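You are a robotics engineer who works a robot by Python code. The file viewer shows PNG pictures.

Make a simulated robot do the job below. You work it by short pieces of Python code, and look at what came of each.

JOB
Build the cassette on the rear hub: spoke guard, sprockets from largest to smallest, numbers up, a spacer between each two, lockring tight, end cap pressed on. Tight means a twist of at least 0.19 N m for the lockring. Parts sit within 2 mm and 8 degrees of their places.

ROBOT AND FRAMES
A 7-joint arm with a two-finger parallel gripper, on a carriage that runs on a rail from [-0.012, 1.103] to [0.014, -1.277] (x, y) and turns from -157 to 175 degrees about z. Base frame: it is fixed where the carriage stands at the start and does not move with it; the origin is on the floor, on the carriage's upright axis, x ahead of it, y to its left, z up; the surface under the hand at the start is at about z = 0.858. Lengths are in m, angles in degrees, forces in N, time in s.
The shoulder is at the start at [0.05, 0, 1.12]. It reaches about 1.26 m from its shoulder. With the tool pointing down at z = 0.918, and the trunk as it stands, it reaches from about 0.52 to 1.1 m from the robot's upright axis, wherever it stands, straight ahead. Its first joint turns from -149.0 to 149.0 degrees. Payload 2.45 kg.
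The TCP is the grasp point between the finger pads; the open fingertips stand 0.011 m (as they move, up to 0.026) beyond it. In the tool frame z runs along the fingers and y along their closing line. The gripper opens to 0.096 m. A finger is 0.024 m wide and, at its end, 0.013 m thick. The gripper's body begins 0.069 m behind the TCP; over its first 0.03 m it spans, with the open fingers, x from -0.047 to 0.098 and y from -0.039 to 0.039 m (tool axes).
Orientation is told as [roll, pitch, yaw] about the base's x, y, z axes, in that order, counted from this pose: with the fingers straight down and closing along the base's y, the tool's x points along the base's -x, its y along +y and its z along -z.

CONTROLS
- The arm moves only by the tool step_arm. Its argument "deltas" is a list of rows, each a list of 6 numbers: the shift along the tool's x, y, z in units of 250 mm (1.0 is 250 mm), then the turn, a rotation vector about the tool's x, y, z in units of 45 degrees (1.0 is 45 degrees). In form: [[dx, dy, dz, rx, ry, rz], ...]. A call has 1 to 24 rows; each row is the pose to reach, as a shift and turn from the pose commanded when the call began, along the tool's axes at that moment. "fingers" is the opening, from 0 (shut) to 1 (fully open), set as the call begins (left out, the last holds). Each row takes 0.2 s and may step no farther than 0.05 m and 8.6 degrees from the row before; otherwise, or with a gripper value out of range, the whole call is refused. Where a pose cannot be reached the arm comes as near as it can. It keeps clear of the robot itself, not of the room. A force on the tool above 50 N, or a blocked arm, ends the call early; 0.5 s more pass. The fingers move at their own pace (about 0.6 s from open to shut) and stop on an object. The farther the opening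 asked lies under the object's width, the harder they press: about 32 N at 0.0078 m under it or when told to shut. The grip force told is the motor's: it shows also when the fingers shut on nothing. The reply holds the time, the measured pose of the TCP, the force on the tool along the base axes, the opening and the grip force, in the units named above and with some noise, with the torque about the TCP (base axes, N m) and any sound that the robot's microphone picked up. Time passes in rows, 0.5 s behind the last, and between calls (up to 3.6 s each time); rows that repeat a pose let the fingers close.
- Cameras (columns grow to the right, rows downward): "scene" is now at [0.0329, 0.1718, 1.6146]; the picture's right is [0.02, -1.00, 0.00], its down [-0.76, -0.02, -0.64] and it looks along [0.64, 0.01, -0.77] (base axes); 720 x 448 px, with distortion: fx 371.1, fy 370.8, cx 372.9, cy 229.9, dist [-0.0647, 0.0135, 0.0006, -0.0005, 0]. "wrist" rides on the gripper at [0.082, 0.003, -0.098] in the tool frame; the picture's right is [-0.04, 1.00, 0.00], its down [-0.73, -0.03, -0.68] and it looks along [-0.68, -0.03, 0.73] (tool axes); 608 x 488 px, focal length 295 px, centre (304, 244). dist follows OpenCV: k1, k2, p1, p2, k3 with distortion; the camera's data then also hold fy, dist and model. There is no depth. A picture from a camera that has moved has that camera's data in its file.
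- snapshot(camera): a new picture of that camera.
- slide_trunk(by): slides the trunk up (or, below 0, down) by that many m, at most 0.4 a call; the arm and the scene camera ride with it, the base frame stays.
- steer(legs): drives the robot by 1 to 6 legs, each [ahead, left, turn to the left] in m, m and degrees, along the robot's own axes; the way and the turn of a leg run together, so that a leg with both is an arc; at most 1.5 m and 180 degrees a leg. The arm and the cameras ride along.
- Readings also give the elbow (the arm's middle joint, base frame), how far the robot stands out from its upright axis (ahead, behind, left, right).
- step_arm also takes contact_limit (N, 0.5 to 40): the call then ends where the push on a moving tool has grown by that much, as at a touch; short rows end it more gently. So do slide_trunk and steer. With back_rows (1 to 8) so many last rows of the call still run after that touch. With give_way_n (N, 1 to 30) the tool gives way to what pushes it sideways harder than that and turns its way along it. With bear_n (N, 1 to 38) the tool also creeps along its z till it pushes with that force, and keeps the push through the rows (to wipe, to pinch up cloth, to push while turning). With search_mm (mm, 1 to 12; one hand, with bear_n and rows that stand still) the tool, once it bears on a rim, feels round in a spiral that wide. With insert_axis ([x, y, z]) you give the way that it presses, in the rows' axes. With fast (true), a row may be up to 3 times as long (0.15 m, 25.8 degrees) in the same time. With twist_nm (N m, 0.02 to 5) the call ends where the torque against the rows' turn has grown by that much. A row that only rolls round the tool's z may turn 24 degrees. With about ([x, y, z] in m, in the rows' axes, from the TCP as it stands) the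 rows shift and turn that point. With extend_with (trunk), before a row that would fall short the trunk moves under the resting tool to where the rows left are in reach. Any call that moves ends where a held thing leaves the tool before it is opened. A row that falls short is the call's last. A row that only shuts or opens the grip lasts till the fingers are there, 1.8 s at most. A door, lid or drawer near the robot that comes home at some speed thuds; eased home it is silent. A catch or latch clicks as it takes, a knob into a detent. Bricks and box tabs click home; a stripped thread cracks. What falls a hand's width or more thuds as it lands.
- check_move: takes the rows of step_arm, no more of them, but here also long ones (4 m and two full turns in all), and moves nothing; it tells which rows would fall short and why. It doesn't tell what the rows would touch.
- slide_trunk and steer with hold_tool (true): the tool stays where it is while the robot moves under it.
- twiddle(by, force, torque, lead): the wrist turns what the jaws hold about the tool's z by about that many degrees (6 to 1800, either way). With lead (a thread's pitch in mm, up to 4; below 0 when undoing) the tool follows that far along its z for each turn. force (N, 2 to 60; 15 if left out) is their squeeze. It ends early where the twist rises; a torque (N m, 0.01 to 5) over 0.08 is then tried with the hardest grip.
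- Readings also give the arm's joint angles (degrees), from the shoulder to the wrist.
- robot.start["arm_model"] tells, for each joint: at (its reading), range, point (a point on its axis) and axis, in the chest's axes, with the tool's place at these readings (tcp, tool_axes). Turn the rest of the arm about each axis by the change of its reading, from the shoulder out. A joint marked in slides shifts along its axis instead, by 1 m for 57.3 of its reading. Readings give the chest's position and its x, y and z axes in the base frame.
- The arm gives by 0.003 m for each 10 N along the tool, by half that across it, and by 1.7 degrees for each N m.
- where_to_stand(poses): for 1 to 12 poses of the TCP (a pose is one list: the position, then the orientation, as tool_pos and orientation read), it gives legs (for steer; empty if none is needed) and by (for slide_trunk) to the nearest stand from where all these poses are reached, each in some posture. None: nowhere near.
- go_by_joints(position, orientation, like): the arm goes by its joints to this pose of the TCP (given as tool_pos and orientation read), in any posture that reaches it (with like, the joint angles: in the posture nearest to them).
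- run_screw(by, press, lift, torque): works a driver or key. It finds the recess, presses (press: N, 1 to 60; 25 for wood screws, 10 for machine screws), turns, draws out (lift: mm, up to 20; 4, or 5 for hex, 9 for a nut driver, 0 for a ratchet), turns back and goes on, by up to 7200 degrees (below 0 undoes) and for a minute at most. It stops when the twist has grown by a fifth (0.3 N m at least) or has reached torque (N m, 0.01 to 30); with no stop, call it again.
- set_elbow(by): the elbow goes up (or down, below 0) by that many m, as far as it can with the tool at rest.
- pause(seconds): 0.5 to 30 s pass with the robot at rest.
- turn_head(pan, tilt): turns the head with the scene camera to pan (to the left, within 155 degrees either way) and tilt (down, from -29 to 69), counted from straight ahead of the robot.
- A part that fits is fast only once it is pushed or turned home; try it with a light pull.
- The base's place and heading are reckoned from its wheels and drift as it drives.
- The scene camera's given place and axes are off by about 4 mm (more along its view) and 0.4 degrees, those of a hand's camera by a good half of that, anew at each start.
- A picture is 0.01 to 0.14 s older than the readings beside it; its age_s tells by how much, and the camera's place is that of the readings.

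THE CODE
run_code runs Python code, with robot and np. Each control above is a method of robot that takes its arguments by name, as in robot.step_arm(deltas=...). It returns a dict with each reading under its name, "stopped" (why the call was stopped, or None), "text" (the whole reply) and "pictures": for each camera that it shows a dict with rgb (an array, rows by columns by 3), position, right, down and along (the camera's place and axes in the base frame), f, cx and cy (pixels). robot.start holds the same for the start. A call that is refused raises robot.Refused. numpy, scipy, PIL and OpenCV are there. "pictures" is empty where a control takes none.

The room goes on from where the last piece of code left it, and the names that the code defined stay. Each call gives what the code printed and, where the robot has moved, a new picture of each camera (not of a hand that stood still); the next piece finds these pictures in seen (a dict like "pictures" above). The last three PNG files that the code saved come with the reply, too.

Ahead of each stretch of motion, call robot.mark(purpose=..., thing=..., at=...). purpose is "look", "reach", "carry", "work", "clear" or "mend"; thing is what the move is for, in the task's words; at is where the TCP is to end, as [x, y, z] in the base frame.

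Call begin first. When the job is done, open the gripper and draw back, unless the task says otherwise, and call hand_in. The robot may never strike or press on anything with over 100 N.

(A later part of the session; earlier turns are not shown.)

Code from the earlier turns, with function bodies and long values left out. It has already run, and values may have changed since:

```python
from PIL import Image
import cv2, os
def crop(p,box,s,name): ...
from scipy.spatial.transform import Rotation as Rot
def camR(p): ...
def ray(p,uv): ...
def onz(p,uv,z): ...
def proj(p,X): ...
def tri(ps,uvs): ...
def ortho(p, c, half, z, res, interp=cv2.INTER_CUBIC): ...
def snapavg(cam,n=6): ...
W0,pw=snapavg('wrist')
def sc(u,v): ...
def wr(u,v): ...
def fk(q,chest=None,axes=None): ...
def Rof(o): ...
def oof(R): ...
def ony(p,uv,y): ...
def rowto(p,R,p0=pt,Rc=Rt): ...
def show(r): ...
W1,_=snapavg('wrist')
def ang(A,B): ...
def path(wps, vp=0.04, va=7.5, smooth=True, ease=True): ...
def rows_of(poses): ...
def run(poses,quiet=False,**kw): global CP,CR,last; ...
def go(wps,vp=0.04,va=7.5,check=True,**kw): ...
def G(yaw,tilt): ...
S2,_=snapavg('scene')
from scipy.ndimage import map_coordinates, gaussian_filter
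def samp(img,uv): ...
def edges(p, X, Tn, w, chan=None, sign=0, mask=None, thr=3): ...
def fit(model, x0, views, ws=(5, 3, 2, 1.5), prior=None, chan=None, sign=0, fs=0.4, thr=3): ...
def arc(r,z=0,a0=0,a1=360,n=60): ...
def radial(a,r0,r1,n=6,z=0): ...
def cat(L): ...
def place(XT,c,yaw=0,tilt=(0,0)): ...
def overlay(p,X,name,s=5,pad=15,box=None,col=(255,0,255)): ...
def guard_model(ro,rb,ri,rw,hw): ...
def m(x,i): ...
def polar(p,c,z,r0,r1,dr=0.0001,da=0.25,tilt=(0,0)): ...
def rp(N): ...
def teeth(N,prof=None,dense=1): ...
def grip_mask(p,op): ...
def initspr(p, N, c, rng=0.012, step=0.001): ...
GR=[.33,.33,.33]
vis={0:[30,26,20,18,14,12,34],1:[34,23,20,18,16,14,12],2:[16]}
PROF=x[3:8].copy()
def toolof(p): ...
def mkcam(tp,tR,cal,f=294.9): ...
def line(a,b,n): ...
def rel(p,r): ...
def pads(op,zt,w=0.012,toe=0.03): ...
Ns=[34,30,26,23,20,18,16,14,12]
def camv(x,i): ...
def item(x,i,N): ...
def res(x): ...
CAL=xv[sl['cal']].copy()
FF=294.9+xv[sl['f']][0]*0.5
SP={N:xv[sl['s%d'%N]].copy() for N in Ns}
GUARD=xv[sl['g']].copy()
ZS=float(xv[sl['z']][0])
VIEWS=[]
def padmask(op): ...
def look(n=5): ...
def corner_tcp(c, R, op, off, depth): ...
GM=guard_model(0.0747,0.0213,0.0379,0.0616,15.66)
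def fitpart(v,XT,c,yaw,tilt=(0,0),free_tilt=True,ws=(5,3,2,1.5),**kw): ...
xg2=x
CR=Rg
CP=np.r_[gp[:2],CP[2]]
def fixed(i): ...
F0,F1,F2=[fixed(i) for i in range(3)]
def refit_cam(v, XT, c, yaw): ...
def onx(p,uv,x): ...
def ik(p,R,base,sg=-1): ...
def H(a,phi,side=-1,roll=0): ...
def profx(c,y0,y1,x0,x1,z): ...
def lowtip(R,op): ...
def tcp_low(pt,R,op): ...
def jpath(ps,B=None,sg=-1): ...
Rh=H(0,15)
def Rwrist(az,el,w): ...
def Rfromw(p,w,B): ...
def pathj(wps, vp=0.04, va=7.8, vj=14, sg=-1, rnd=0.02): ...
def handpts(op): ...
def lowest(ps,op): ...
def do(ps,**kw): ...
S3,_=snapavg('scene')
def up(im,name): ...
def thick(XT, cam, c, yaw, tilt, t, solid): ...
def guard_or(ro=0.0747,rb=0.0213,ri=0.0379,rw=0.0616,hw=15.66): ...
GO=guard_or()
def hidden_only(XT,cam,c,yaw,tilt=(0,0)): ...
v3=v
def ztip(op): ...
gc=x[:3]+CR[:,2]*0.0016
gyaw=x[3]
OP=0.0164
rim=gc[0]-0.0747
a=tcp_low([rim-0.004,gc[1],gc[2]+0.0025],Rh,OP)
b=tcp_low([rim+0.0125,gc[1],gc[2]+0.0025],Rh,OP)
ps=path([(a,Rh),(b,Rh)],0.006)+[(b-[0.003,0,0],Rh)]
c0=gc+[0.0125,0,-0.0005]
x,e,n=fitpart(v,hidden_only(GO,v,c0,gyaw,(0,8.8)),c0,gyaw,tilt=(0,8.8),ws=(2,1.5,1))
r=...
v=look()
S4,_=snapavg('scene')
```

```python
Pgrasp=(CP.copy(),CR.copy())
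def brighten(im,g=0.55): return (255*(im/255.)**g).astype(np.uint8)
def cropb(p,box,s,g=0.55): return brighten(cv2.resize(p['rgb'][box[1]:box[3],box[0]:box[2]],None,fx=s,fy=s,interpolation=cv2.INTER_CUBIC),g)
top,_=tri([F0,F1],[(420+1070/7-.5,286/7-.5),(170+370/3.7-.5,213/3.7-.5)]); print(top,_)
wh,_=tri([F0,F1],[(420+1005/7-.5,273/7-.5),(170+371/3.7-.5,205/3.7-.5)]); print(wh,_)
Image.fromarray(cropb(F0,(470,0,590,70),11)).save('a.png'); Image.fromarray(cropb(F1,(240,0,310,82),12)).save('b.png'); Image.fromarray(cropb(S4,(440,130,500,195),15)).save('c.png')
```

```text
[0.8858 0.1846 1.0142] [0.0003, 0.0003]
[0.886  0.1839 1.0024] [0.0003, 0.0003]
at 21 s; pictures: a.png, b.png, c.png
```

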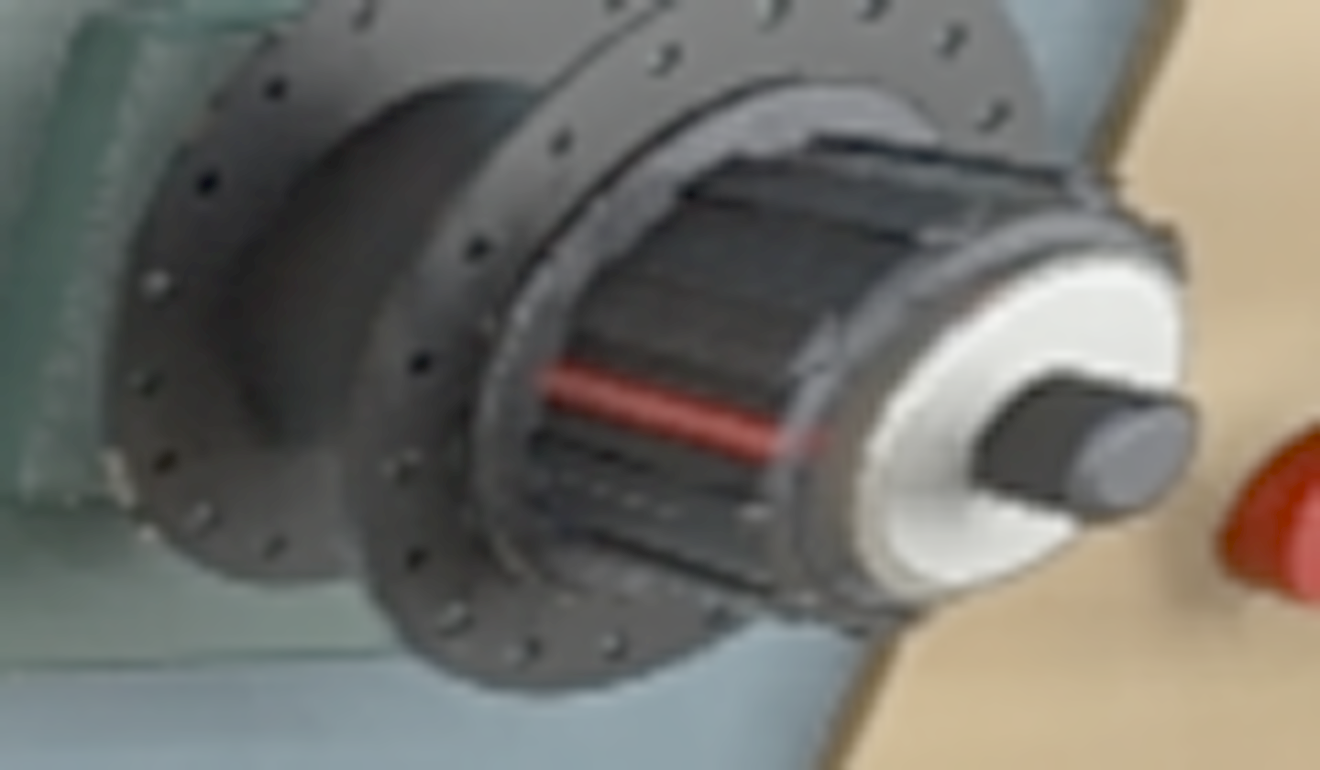

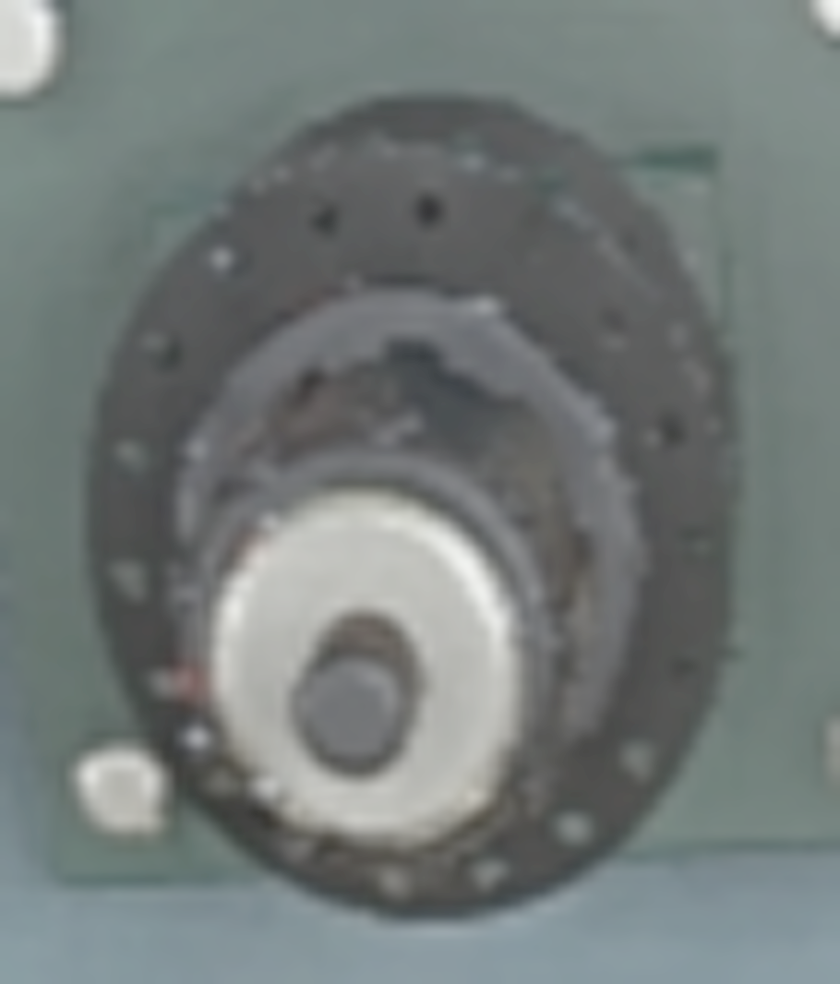

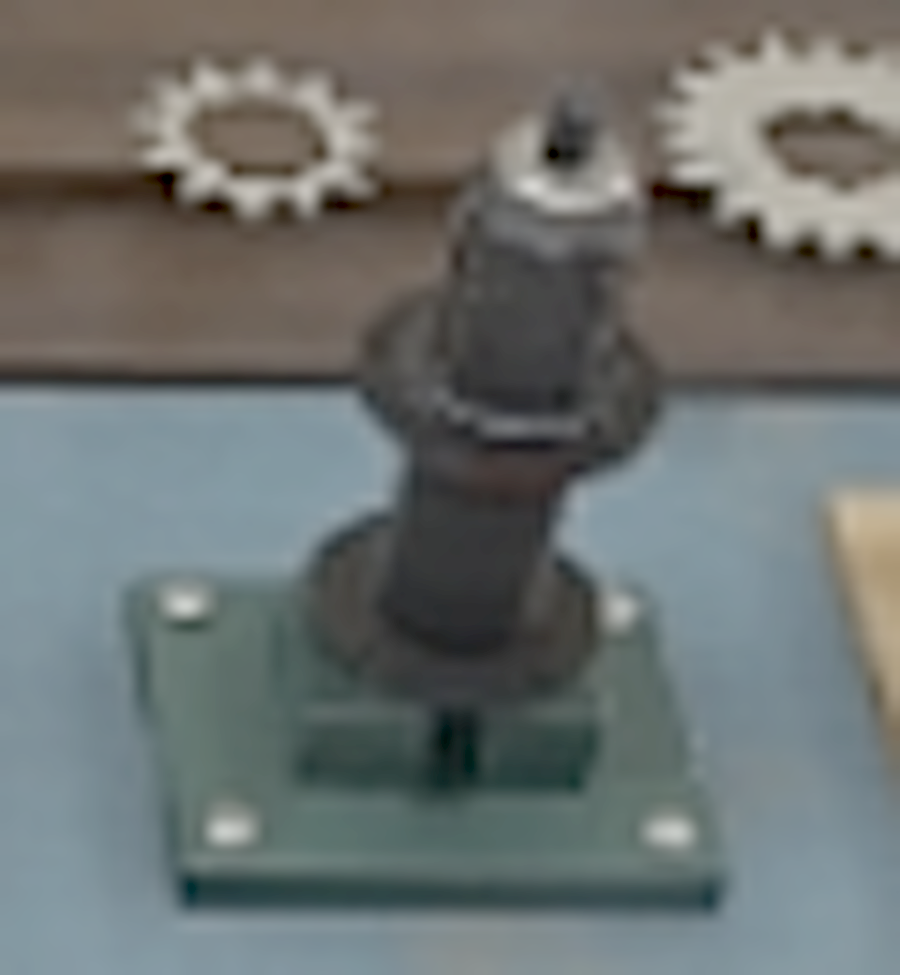

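```python
HUB=np.array([0.886,0.1842])
def oncyl(p,uv,r,c=None):
    c=HUB if c is None else c
    d=ray(p,uv)[0]; o=p['position']; oc=o[:2]-c; a=d[:2]@d[:2]; b=2*oc@d[:2]; cc=oc@oc-r*r; D=b*b-4*a*cc
    t=(-b-np.sqrt(max(D,0)))/(2*a); X=o+t*d; return round(np.degrees(np.arctan2(X[1]-c[1],X[0]-c[0])),1),round(X[2],4)
def k11(u,v): return (470+(u+.5)/11-.5,(v+.5)/11-.5)
print(oncyl(F0,k11(545,378),0.016),oncyl(F0,k11(775,442),0.016),oncyl(F0,k11(478,385),0.021),oncyl(F0,k11(350,400),0.029))
def reddot(p,c,z,tilt=(0,0),r0=0.0155,r1=0.021):
    im=polar(p,c,z,r0,r1,0.0002,0.5,tilt).astype(float); s=gaussian_filter(im[...,0]-im[...,1],(2,3),mode=('nearest','wrap')); s-=np.median(s,1,keepdims=True)
    i,j=np.unravel_index(s.argmax(),s.shape); jj=np.arange(j-14,j+15); w=np.maximum(s[max(0,i-3):i+4][:,jj%720].mean(0)-0.4*s.max(),0)
    return round(float(((jj*w).sum()/w.sum()*0.5+180)%360-180),1),round(r1-i*0.0002,4),round(s.max(),1)
for i,F in enumerate([F0,F1,F2]):
    for N in vis[i]:
        a=reddot(F,SP[N][:2],ZS); print(i,N,a,'phase',round(((a[0]-SP[N][2])/(360/N)+.5)%1-.5,2),round(((a[0]-SP[N][2])+180/N)%(360/N)-180/N,1))
```

```text
(np.float64(-82.0), np.float64(0.9562)) (np.float64(-83.0), np.float64(0.9938)) (np.float64(-82.1), np.float64(0.954)) (np.float64(-80.4), np.float64(0.9463))
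0 30 (-135.3, np.float64(0.0166), np.float64(7.9)) phase -0.15 -1.9
0 26 (-2.8, np.float64(0.0184), np.float64(9.0)) phase -0.02 -0.3
0 20 (-29.5, np.float64(0.0174), np.float64(11.4)) phase -0.22 -4.0
0 18 (-156.0, np.float64(0.0174), np.float64(13.3)) phase -0.33 -6.6
0 14 (-121.4, np.float64(0.018), np.float64(11.3)) phase -0.38 -9.8
0 12 (-20.5, np.float64(0.018), np.float64(8.0)) phase -0.37 -11.1
0 34 (-48.0, np.float64(0.0178), np.float64(7.0)) phase 0.11 1.1
1 34 (-51.1, np.float64(0.0174), np.float64(9.7)) phase -0.18 -2.0
1 23 (-101.9, np.float64(0.0166), np.float64(4.3)) phase -0.28 -4.5
1 20 (-30.4, np.float64(0.0184), np.float64(8.0)) phase -0.27 -4.9
1 18 (-155.3, np.float64(0.018), np.float64(10.2)) phase -0.29 -5.9
1 16 (-65.5, np.float64(0.0176), np.float64(10.0)) phase -0.33 -7.3
1 14 (-121.9, np.float64(0.0176), np.float64(9.6)) phase -0.4 -10.3
1 12 (-21.4, np.float64(0.018), np.float64(11.4)) phase -0.4 -12.0
2 16 (-65.1, np.float64(0.018), np.float64(31.7)) phase -0.31 -6.9
at 21 s; pictures: none, as the robot has not moved
```

```python
def viap(wps,off): return [(np.array(p,float)-R@np.array(off),R) for p,R in wps]
offg=np.array([0,0,0.079])
cg=CP+CR@offg; print(cg)
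Ra=H(-40,0)
wps=viap([(cg+[0,0,0.04],H(0,12)),((0.89,0.33,1.035),H(-22,2)),((HUB[0],HUB[1],1.032),Ra)],offg)
ps=path(wps,0.03,6); print(len(ps)); print(jpath(ps).round(1)[::3])
robot.mark(purpose='carry',thing='spoke guard',at=list(map(float,np.r_[wps[-1][0][:2],0.95])))
r=do(ps)
v=look(); S5,_=snapavg('scene',8)
up(brighten(overlay(v,pads(v['op'],ztip(v['op']))[0]@CR.T+CP,None,5,box=(270,0,470,290))),'a.png')
Image.fromarray(cropb(S5,(410,105,530,205),10,0.8)).save('b.png')
```

```text
[0.901  0.4634 0.8756]
12
[[-17.8  75.1   0.6 -91.4 -17.3   5.9]
 [-17.1  78.9   0.6 -94.8 -26.3   8.7]
 [-15.5  82.3   0.6 -96.6 -37.6   9.9]
 [-11.1  82.1   0.6 -96.9 -45.4  10.4]]
{'stopped': None, 'clock': 23.6, 'tool_pos': [0.8265, 0.2359, 1.0308], 'orientation': [-89.8, -0.3, 50.1], 'wrist_force': [0.2, 1.4, -0.7], 'moment': [0.01, -0.01, 0.01], 'opening': 0.0022, 'grip_force': 28.1, 'joint angles': [-8.7, 81.9, 3.7, 5.8, -97.0, -48.9, 10.9], 'robot x, y, heading': [-0.0022, 0.2814, 0.0], 'chest position': [-0.0032, 0.2812, 1.1208]}
{"joints allow a turn about the tool's z of": [160.0, -180.0]}
  meas-cmd mm [ 1.0175  0.9198 -1.2   ] deg [ 0.3584 -0.0393  0.1005]
at 24 s; pictures: scene, wrist, a.png, b.png
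```

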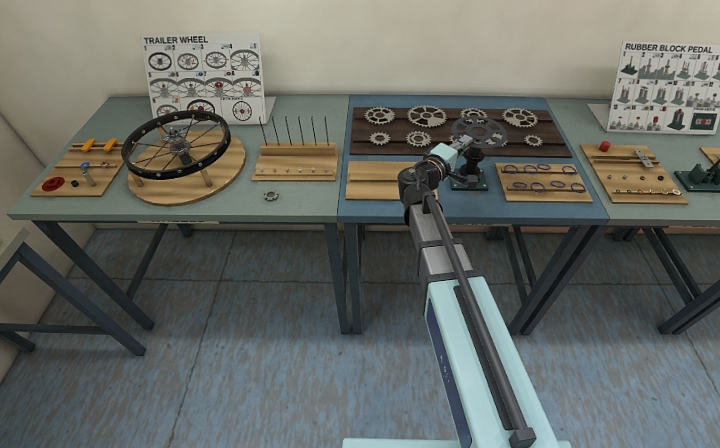

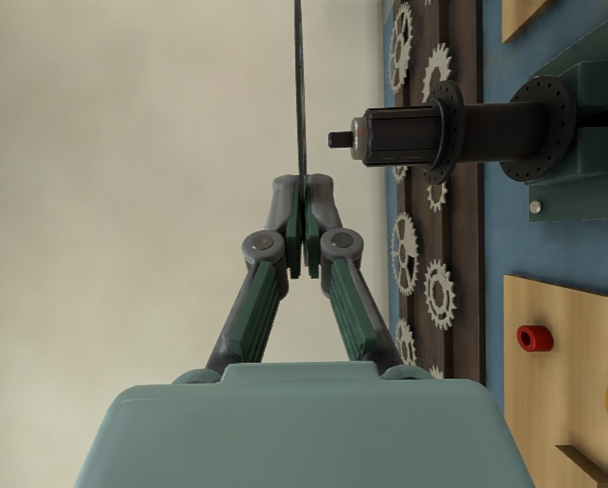

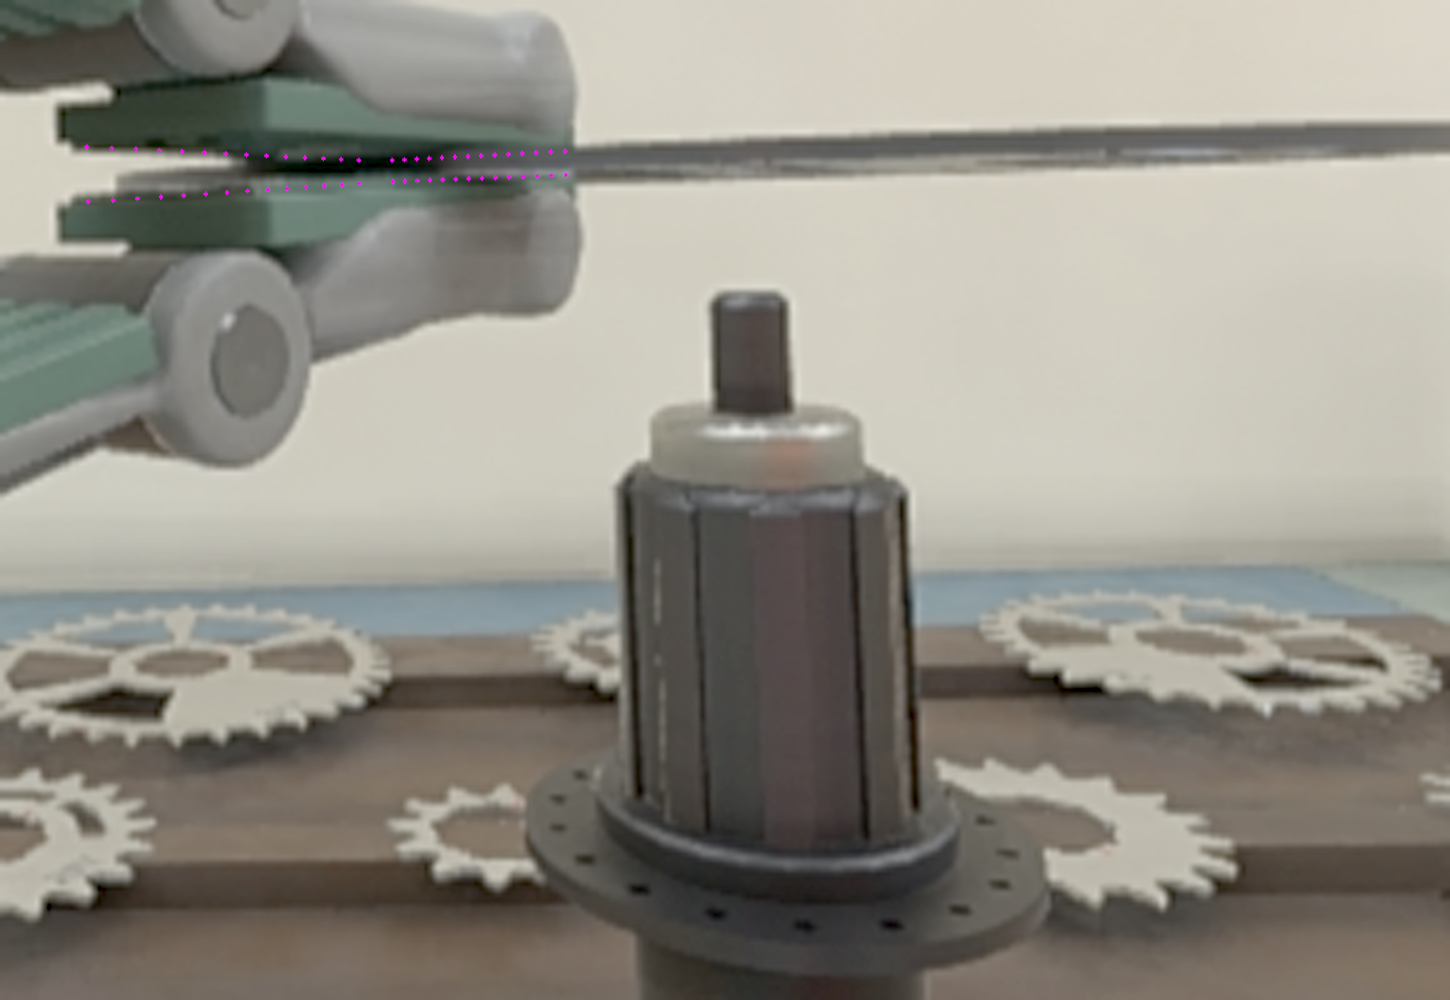

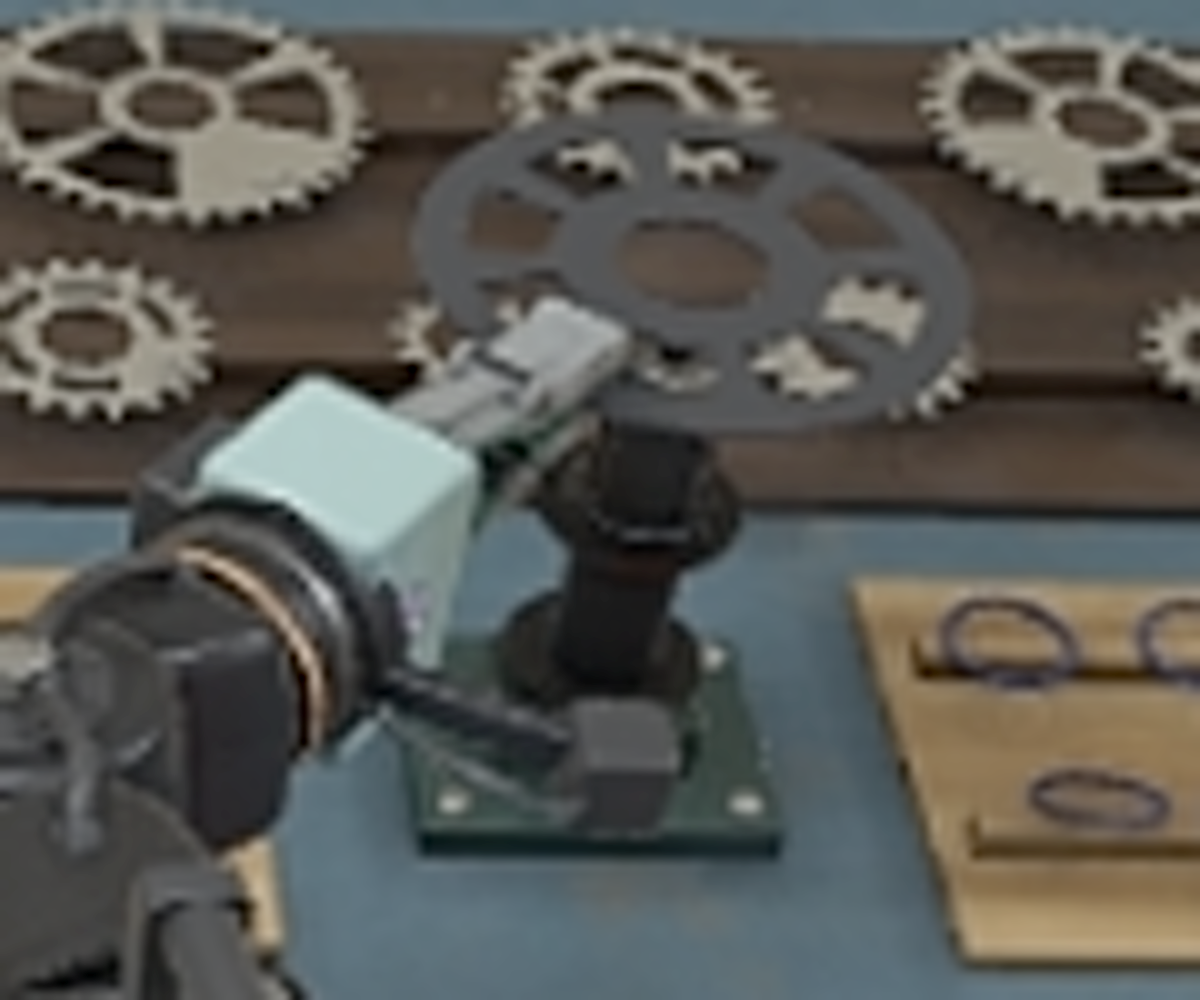

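```python
v5=v
HP=dict(rf=0.029,zf=0.948,rs=0.0205,zs=0.954,rb=0.017,zb=0.993,rn=0.013,zn=1.001,ra=0.005,za=1.0135,rh=0.0255,ah=0.)
def sil(cam,c,r,z0,z1,n):
    d=cam['position'][:2]-c; D=np.linalg.norm(d); a=np.arctan2(d[1],d[0]); b=np.arccos(r/D)
    return cat([line([c[0]+r*np.cos(a+s*b),c[1]+r*np.sin(a+s*b),z0],[c[0]+r*np.cos(a+s*b),c[1]+r*np.sin(a+s*b),z1],n) for s in(-1,1)])
def arcv(cam,c,r,z,a0,a1,n):
    d=cam['position'][:2]-c; a=np.degrees(np.arctan2(d[1],d[0])); X,T=arc(r,z,a+a0,a+a1,n); return X+[c[0],c[1],0],T
def hubdraw(cam,c,P,dz=0):
    L=[arcv(cam,c,P[a],P[b]+dz,0,360,40) for a,b in(('rf','zf'),('rs','zs'),('rs','zf'),('rb','zb'),('rn','zn'),('ra','za'))]
    return cat(L)[0]
im=brighten(overlay(v5,hubdraw(v5,HUB,HP),None,9,box=(320,70,480,195))); up(im,'a.png')
Image.fromarray(brighten(overlay(F0,hubdraw(F0,HUB,HP,0.0015),None,11,box=(470,0,590,70)))).save('b.png')
Image.fromarray(brighten(overlay(F1,hubdraw(F1,HUB,HP,0.0015),None,12,box=(240,0,310,82)))).save('c.png')
```

```text
at 24 s; pictures: a.png, b.png, c.png
```

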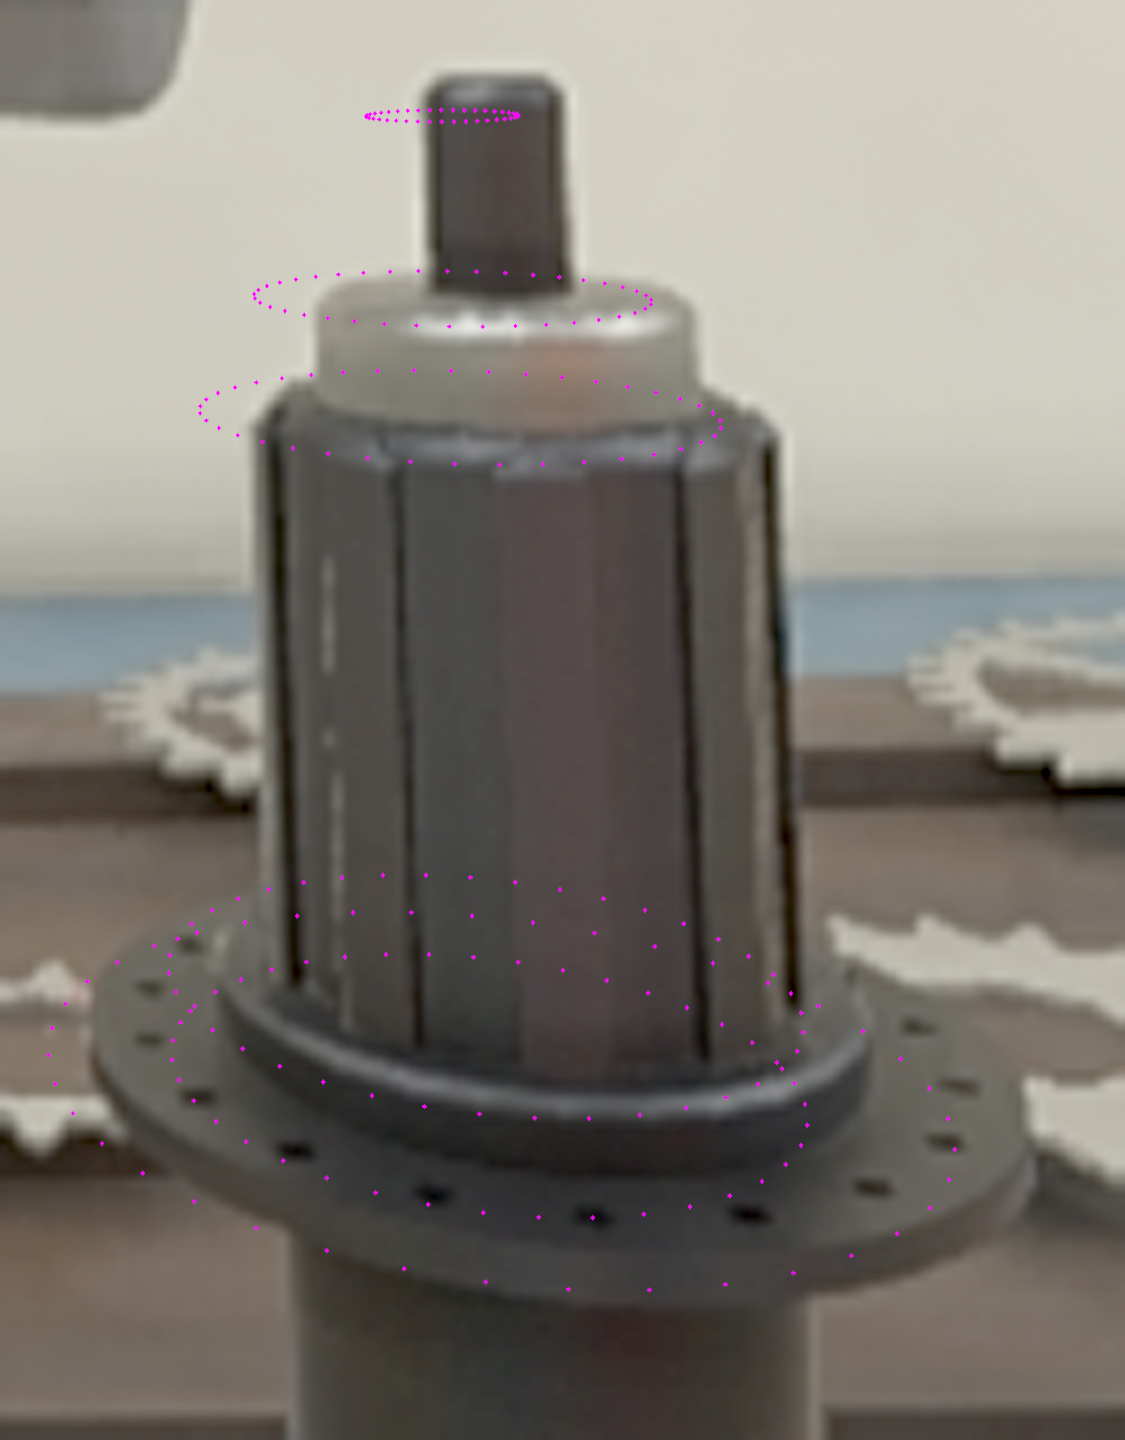

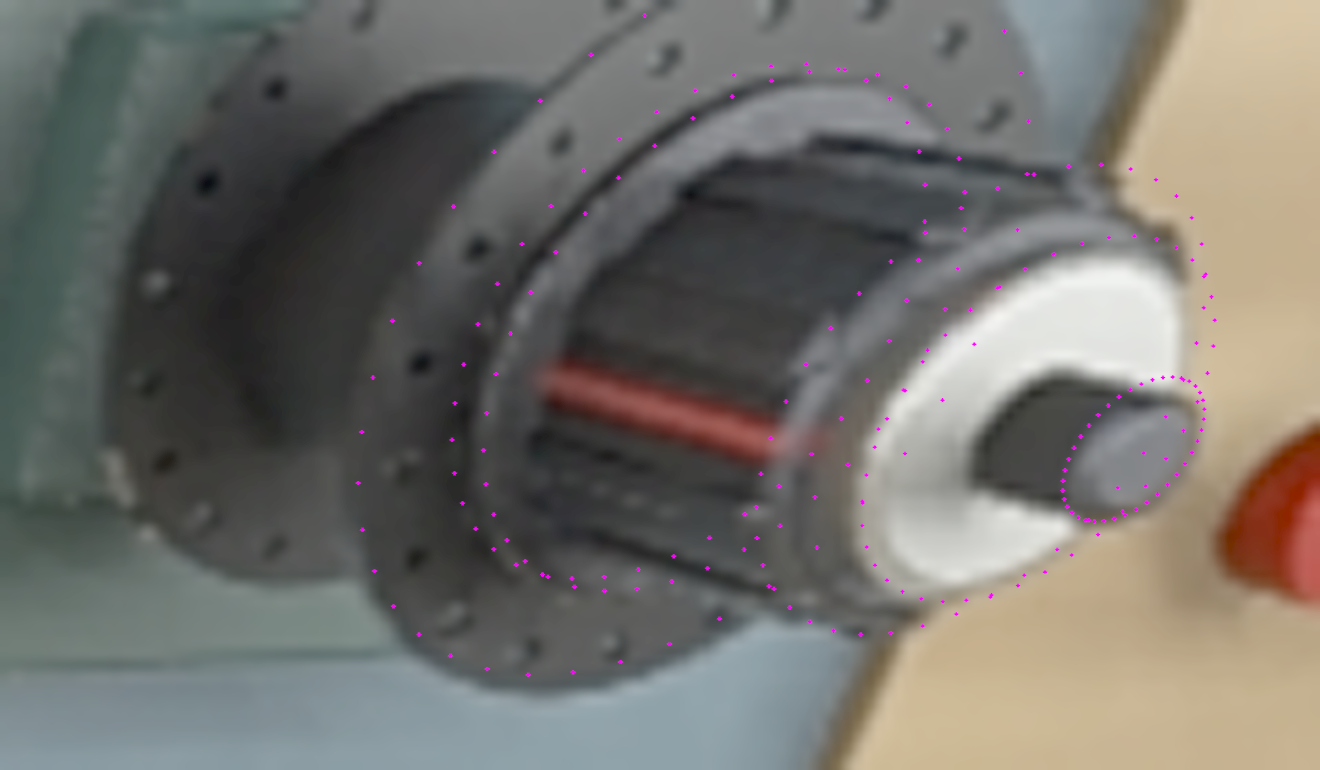

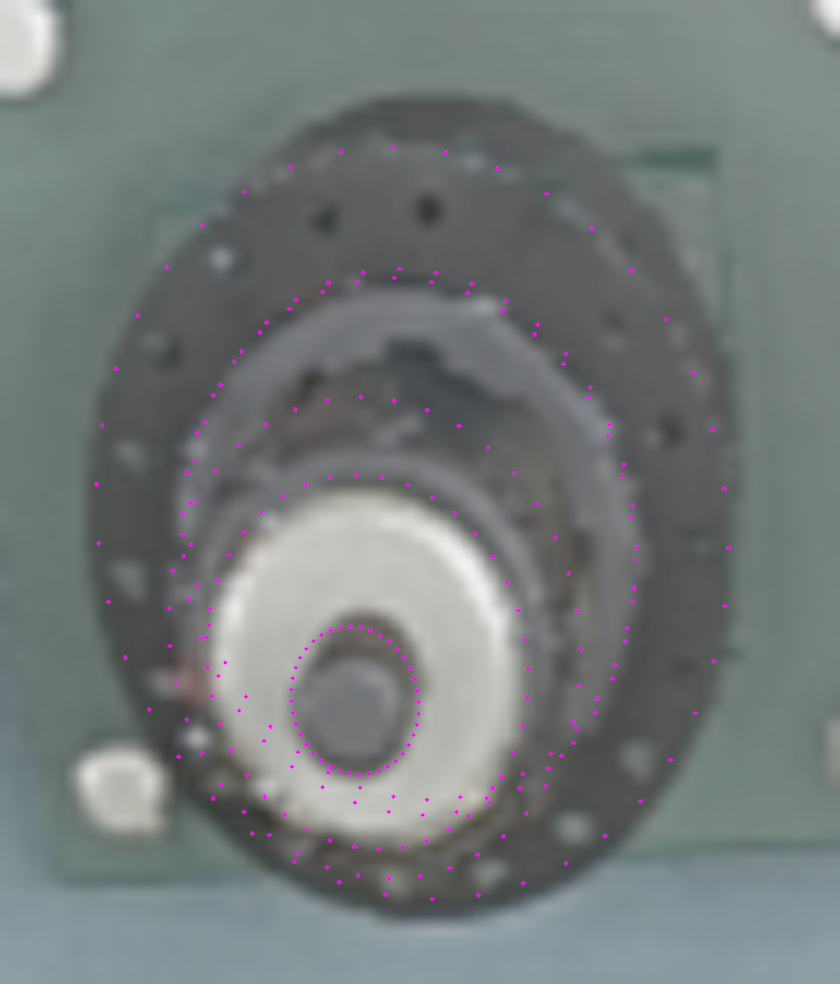

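```python
class BA:
    def __init__(s): s.P={}; s.S={}; s.M={}; s.items=[]
    def par(s,k,x,sig=None,mean=None):
        s.P[k]=np.atleast_1d(np.array(x,float)).copy()
        if sig is not None: s.S[k]=np.broadcast_to(np.array(sig,float),s.P[k].shape).copy(); s.M[k]=s.P[k].copy() if mean is None else np.array(mean,float)
    def add(s,keys,fun): s.items.append((keys,fun))
    def solve(s,it=8,show=False):
        ks=list(s.P); off={};o=0
        for k in ks: off[k]=o; o+=len(s.P[k])
        for _ in range(it):
            Hh=np.zeros((o,o)); g=np.zeros(o); cost=0
            for keys,fun in s.items:
                r0=fun(s.P); 
                if len(r0)==0: continue
                w=1/(1+r0**2); idx=[];J=[]
                for k in keys:
                    for j in range(len(s.P[k])):
                        old=s.P[k][j]; s.P[k][j]+=1e-6; J.append((fun(s.P)-r0)/1e-6); s.P[k][j]=old; idx.append(off[k]+j)
                J=np.array(J).T; Hh[np.ix_(idx,idx)]+=J.T@(J*w[:,None]); g[idx]+=J.T@(w*r0); cost+=np.log1p(r0**2).sum()
            for k in s.S:
                i=np.arange(len(s.P[k]))+off[k]; Hh[i,i]+=1/s.S[k]**2; g[i]+=(s.P[k]-s.M[k])/s.S[k]**2
            Hh[np.diag_indices(o)]+=1e-6
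            d=-np.linalg.solve(Hh,g)
            for k in ks: s.P[k]+=d[off[k]:off[k]+len(s.P[k])]
        sd=np.sqrt(np.diag(np.linalg.inv(Hh))); s.sd={k:sd[off[k]:off[k]+len(s.P[k])] for k in ks}; return cost
ba=BA(); ba.par('cal',CAL,[.002]*3+[.3]*3,[.001,.0008,.0008,0,0,0]); ba.par('f',[0.],0.4); ba.par('bias',[-0.3],0.3); ba.par('prof',PROF,0.0002)
ba.par('z',[0.8725]); ba.par('zg',[0.8722]); ba.par('g',np.r_[GUARD[:2],GUARD[3:]]); ba.par('b0',[0,0.002,0],[.002,.004,.2],[0,0,0]); ba.par('b1',[0,0,0],[1e-6]*3)
for N in Ns: ba.par('s%d'%N,SP[N])
ba.par('hub',HUB); ba.par('hh',[0.0255,0.9505,0.]); ba.par('hd',[0.029,0.0205,0.0165,0.0125,0.0045],0.002); ba.par('hz',[0.9555,0.993,1.001,1.0135],0.004)
ba.par('pad',[0.0262,.012,.03,0.0],[0.0004,.0003,.02,.001])
NV={}
def addview(k,v,grp,tp,tR,sp=0.0009,sa=0.15):
    ba.par(k,np.zeros(6),[sp]*3+[sa]*3); NV[k]=(v,grp,np.array(tp),tR)
def camk(P,k):
    v,grp,tp,tR=NV[k]; d=P[k]; b=P[grp]; Rz=Rot.from_euler('z',b[2],degrees=True).as_matrix()
    return mkcam(Rz@(tp+d[:3])+[b[0],b[1],0],Rz@Rot.from_rotvec(np.radians(d[3:])).as_matrix()@tR,P['cal'],294.9+P['f'][0])
def addedges(k,keys,mod,cam0,w=1.5,bias=False,sig=0.4,P0=None,mask=True,**kw):
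    v=NV[k][0]; c=dict(cam0); c['rgb']=v['rgb']; c.pop('_lin',None); X,T=mod(P0 or ba.P)
    e,n,ok=edges(c,X,T,w,mask=v.get('mask') if mask else None,**kw)
    def fun(P): return (((proj(camk(P,k),mod(P)[0])-e)*n).sum(1)[ok]+(P['bias'][0] if bias else 0))/sig
    ba.add(['cal','f','bias',k,NV[k][1]]+keys,fun); return int(ok.sum())
def addpts(k,keys,mod,uv,sig=0.3):
    ba.add(['cal','f',k,NV[k][1]]+keys,lambda P:((proj(camk(P,k),mod(P))-uv)/sig).ravel())
def meanpose(v):
    # camera-derived pose and tool reading
    tp=v['tp']-v['tR']@[.001,.0008,.0008]*0
    return (v['CP']+v['rp'])/2*0.67+tp*0.33, Rot.from_matrix([v['CR'],v['rR'],v['tR']]).mean().as_matrix()
addview('w0',W0,'b0',W0['tp'],W0['tR']); addview('w1',W1,'b1',(W1['tp']+[0.9063,0.2139,1.2402])/2,W1['tR'])
for k,vv in(('w2',VIEWS[0]),('w2b',VIEWS[1]),('v3',v3),('v5',v5)): addview(k,vv,'b1',*meanpose(vv))
sprm=lambda N:(lambda P:place(teeth(N,P['prof']),np.r_[P['s%d'%N][:2],P['z']],P['s%d'%N][2]))
gm=lambda P:place(guard_model(*P['g'][3:]),np.r_[P['g'][:2],P['zg']],P['g'][2])
P0={k:v_.copy() for k,v_ in ba.P.items()}; P0['z'][0]=ZS; P0['zg'][0]=GUARD[2]
for k,F,i in(('w0',F0,0),('w1',F1,1),('w2',F2,2)):
    for N in vis[i]: addedges(k,['s%d'%N,'z','prof'],sprm(N),F,bias=True,P0=P0,chan=GR,sign=1)
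addedges('w1',['g','zg'],gm,F1,P0=P0); addedges('w2',['g','zg'],gm,F2,P0=P0)
vv=VIEWS[1]; vv['_x']=xg2; addedges('w2b',['g','zg'],gm,refit_cam(vv,GM,GUARD[:3],GUARD[3]),P0=P0)
GH=hidden_only(GO,v3,gc,gyaw); v3['_x']=np.array([0.8835,0.4634,0.8703,21.48])
addedges('v3',['g','zg'],lambda P:place(GH,np.r_[P['g'][:2],P['zg']],P['g'][2]),refit_cam(v3,GH,GUARD[:3],GUARD[3]),w=1,P0=P0)
def padedges(v):
    op=v['op']; mod=lambda P:pads(op+P['pad'][3],ztip(op)-0.0262+P['pad'][0],P['pad'][1],P['pad'][2])
    c=mkcam(np.zeros(3),np.eye(3),CAL,FF); c['rgb']=v['rgb']; e,n,ok=edges(c,*mod(ba.P),2)
    ba.add(['cal','f','pad'],lambda P:((proj(mkcam(np.zeros(3),np.eye(3),P['cal'],294.9+P['f'][0]),mod(P)[0])-e)*n).sum(1)[ok]/0.6)
W1['op']=0.0957
for vv in(W1,VIEWS[0],v3): padedges(vv)
r9=lambda L:np.array([(320+(Y+.5)/9-.5,70+(1125-X-.5)/9-.5) for X,Y in L])
h5=r9([(188,945),(150,988),(150,1040),(200,1097),(296,1151),(433,1194),(593,1216),(750,1214),(872,1188),(943,1141),(957,1086),(918,1027)])
h0=np.array([k11(*u) for u in[(993,117),(952,40),(872,8),(770,10),(663,60),(560,142),(478,248),(420,362),(401,467),(415,558),(453,620),(524,650),(614,648)]])
h1=np.array([(240+(u+.5)/12-.5,(w+.5)/12-.5) for u,w in[(428,210),(324,218),(224,260),(160,352),(130,456),(130,578),(218,782),(298,850),(395,882),(487,872),(572,827),(636,758),(684,665),(695,540),(668,430),(612,322)]])
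for c,h in((F0,h0),(F1,h1),(v5,h5)):
    X=onz(c,h,0.951); A=np.c_[2*X[:,:2],np.ones(len(X))]; s_=np.linalg.lstsq(A,(X[:,:2]**2).sum(1),rcond=None)[0]
    print(s_[:2],np.sqrt(s_[2]+s_[:2]@s_[:2]),np.degrees(np.arctan2(X[:,1]-s_[1],X[:,0]-s_[0])).round(0))
```

```text
[0.8869 0.1847] 0.025949218925138146 [ 131.  151.  171. -168. -149. -129. -109.  -89.  -70.  -49.  -31.  -11.   10.]
[0.887  0.1838] 0.026160990762611608 [ 170. -170. -149. -129. -110.  -89.  -50.  -30.   -9.   11.   31.   50.   70.   91.  110.  131.]
[0.8849 0.1808] 0.025814605322286518 [  51.   71.   91.  111.  131.  150.  170. -169. -150. -129. -110.  -89.]
at 24 s; pictures: none, as the robot has not moved
```

```python
ba.par('hh',[0.026,0.951,10.6])
def holes(P,idx): 
    a=np.radians(P['hh'][2]+20*np.array(idx)); return np.c_[P['hub'][0]+P['hh'][0]*np.cos(a),P['hub'][1]+P['hh'][0]*np.sin(a),np.full(len(a),P['hh'][1])]
for k,c,h,cc in(('w0',F0,h0,(0.8869,0.1847)),('w1',F1,h1,(0.887,0.1838)),('v5',v5,h5,(0.8849,0.1808))):
    X=onz(c,h,0.951); idx=np.round((np.degrees(np.arctan2(X[:,1]-cc[1],X[:,0]-cc[0]))-10.6)/20)
    addpts(k,['hub','hh'],lambda P,idx=idx:holes(P,idx),h,0.3)
print(ba.solve(5))
# sprockets in the side view
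c5=camk(ba.P,'v5'); c5['rgb']=v5['rgb']
for N in(34,30,26,20,16):
    X,T=sprm(N)(ba.P); k=((c5['position']-X)*np.cross(T,[0,0,1])).sum(1)<0
    print(N,addedges('v5',['s%d'%N,'z','prof'],lambda P,N=N,k=k:tuple(a[k] for a in sprm(N)(P)),c5,w=1.2,bias=True,sig=0.6,chan=GR,sign=1))
def hubsil(P,cam):
    return cat([sil(cam,P['hub'],P['hd'][4],1.003,1.011,8),sil(cam,P['hub'],P['hd'][3],0.9955,0.999,5)])
addedges('v5',['hub','hd'],lambda P:hubsil(P,c5),c5,w=2)
print(ba.solve(6))
for k in ba.P: print(k,ba.P[k],'+-',ba.sd[k])
c5=camk(ba.P,'v5'); c5['rgb']=v5['rgb']
up(brighten(overlay(c5,np.vstack([sprm(N)(ba.P)[0] for N in Ns]+[holes(ba.P,range(18)),hubsil(ba.P,c5)[0]]),None,4,box=(320,0,480,370))),'a.png')
```

```text
843.4234568283341
34 55
30 107
26 0
20 50
16 0
904.5303141691679
cal [-0.0012  0.0004  0.002  -0.0499 -0.0283 -0.2579] +- [0.0003 0.0002 0.0004 0.0509 0.0724 0.0646]
f [0.1882] +- [0.3224]
bias [-0.3583] +- [0.0277]
prof [ 0.0036  0.     -0.0031 -0.0036 -0.004 ] +- [0.0002 0.0002 0.0001 0.0001 0.0001]
z [0.8711] +- [0.0006]
zg [0.8711] +- [0.0006]
g [ 0.8856  0.4621 21.4347  0.0748  0.0213  0.0379  0.0617 15.6932] +- [0.0005 0.0004 0.089  0.0001 0.     0.0001 0.0001 0.0261]
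b0 [0.0003 0.0007 0.0048] +- [0.001  0.0021 0.1171]
b1 [-0. -0. -0.] +- [0. 0. 0.]
s34 [1.2096 0.2859 3.8551] +- [0.0007 0.0006 0.0999]
s30 [ 1.2135 -0.053  10.6779] +- [0.0009 0.0009 0.1156]
s26 [ 1.2076  0.4555 11.4289] +- [0.0007 0.0007 0.1334]
s23 [ 1.2188  0.1148 12.1822] +- [0.0008 0.0007 0.1503]
s20 [ 1.0695  0.3242 10.6118] +- [0.0006 0.0005 0.114 ]
s18 [ 1.0725  0.065  10.6538] +- [0.0007 0.0007 0.1268]
s16 [1.068  0.4538 9.361 ] +- [0.0006 0.0005 0.1329]
s14 [ 1.0741 -0.0646 17.0762] +- [0.0008 0.0008 0.1644]
s12 [ 1.0711  0.1947 20.6494] +- [0.0006 0.0006 0.1932]
hub [0.8865 0.1824] +- [0.0005 0.0005]
hh [ 0.0259  0.9495 10.6192] +- [0.0001 0.0005 0.1419]
hd [0.029  0.0205 0.0165 0.0124 0.0047] +- [0.002  0.002  0.002  0.0001 0.0001]
hz [0.9555 0.993  1.001  1.0135] +- [0.004 0.004 0.004 0.004]
pad [0.0257 0.0118 0.027  0.0003] +- [0.0003 0.0003 0.0027 0.0001]
w0 [ 0.0001  0.     -0.0002  0.0294 -0.0547 -0.0157] +- [0.0008 0.0009 0.0006 0.0618 0.0784 0.1153]
w1 [-0.0004 -0.0005 -0.0001  0.2046  0.0265 -0.0438] +- [0.0005 0.0005 0.0005 0.0633 0.077  0.0765]
w2 [0.0005 0.0002 0.0001 0.0564 0.0481 0.0578] +- [0.0005 0.0005 0.0004 0.0941 0.0839 0.0804]
w2b [ 0.0009  0.0003  0.0006  0.0784 -0.009  -0.0681] +- [0.0005 0.0005 0.0004 0.0849 0.0856 0.0827]
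v3 [-0.0005 -0.0014  0.0002  0.0754 -0.0024 -0.0782] +- [0.0005 0.0006 0.0005 0.0697 0.0626 0.1204]
v5 [-0.0006  0.0013 -0.0006  0.0972  0.0113  0.2086] +- [0.0005 0.0005 0.0005 0.0539 0.0792 0.0914]
at 24 s; pictures: a.png
```

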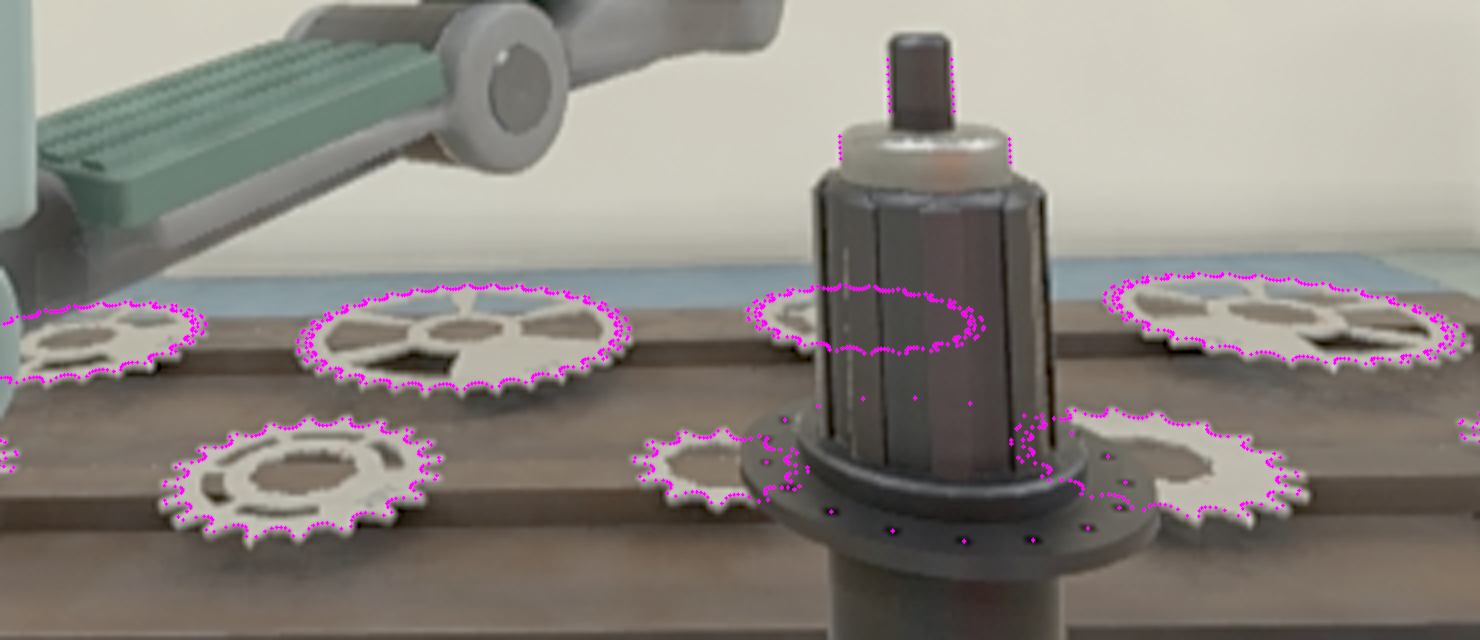

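```python
CAL=ba.P['cal'].copy(); FF=294.9+ba.P['f'][0]; PROF=ba.P['prof'].copy(); ZS=ba.P['z'][0]; HUB=ba.P['hub'].copy(); SP={N:ba.P['s%d'%N].copy() for N in Ns}
def ztip(op): return 0.0258+np.sqrt(0.0523**2-(op/2-0.011)**2)-0.0523
def z_on_axis(cam,uv,r,side):
    return oncyl(cam,uv,r)[1]
for nm,XY,r_ in[('axle top',(495,76),0.003),('nose top near',(505,335),0.012),('nose bottom near',(505,428),0.0124),('spline top near',(520,470),0.0168),('spline bottom',(560,1075),0.0168),('shoulder top',(560,1108),0.0205),('shoulder bottom',(560,1170),0.0205),('flange edge',(570,1255),0.029)]:
    print(nm,oncyl(c5,r9([XY])[0],r_))
def rad_at(cam,uv):
    d=ray(cam,uv)[0]; o=cam['position']; w=HUB-o[:2]; t=w@d[:2]/(d[:2]@d[:2]); X=o+t*d; return round(np.linalg.norm(X[:2]-HUB),4),round(X[2],4)
for XY in[(254,440),(777,440),(266,900),(800,900),(218,985),(872,1020),(90,1030),(1032,1140)]: print(XY,rad_at(c5,r9([XY])[0]))
def scam(S,d):
    q={k:S[k] for k in('f','fy','cx','cy','dist','rgb')}; Rc=camR(S); U,_,Vt=np.linalg.svd(Rc); Rc=U@Vt@Rot.from_rotvec(np.radians(d[3:6])).as_matrix().T
    q.update(position=S['position']+d[:3],right=Rc[0],down=Rc[1],along=Rc[2]); return q
def ringonly(N):
    return cat([teeth(N)])
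def scene_model(Nl,guard):
    L=[place(teeth(N),np.r_[SP[N][:2],ZS],SP[N][2]) for N in Nl]
    return cat(L)
for nm,S in(('S2',S2),('S3',S3),('S4',S4),('S5',S5)):
    a=S3['rgb'][20:130,130:270].mean(2).astype(np.float32); b=S['rgb'][20:130,130:270].mean(2).astype(np.float32)
    cc,M=cv2.findTransformECC(a,b,np.eye(2,3,dtype=np.float32),cv2.MOTION_TRANSLATION); print(nm,M[:,2],S['position'],S['along'])
Image.fromarray(overlay(S3,np.vstack([scene_model(Ns,0)[0],gm(ba.P)[0],[np.r_[HUB,1.001]]]),None,6,box=(340,95,580,205))).save('a.png')
```

```text
axle top (np.float64(169.0), np.float64(1.0152))
nose top near (np.float64(164.8), np.float64(0.9991))
nose bottom near (np.float64(163.7), np.float64(0.9931))
spline top near (np.float64(166.4), np.float64(0.9914))
spline bottom (np.float64(169.3), np.float64(0.9539))
shoulder top (np.float64(168.0), np.float64(0.9534))
shoulder bottom (np.float64(167.6), np.float64(0.9497))
flange edge (np.float64(167.0), np.float64(0.9487))
(254, 440) (np.float64(0.0168), np.float64(0.9897))
(777, 440) (np.float64(0.017), np.float64(0.9908))
(266, 900) (np.float64(0.0172), np.float64(0.9576))
(800, 900) (np.float64(0.0171), np.float64(0.9606))
(218, 985) (np.float64(0.0207), np.float64(0.9516))
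(872, 1020) (np.float64(0.0211), np.float64(0.9535))
(90, 1030) (np.float64(0.0297), np.float64(0.9485))
(1032, 1140) (np.float64(0.0299), np.float64(0.9478))
S2 [0.0169 0.004 ] [0.0298 0.453  1.6146] [ 0.6438  0.0144 -0.7651]
S3 [-0.  0.] [0.0297 0.453  1.6146] [ 0.6438  0.0144 -0.765 ]
S4 [0.023  0.0026] [0.0298 0.453  1.6146] [ 0.6438  0.0144 -0.7651]
S5 [-0.0112  0.0184] [0.0297 0.453  1.6146] [ 0.6438  0.0144 -0.765 ]
at 24 s; pictures: a.png
```

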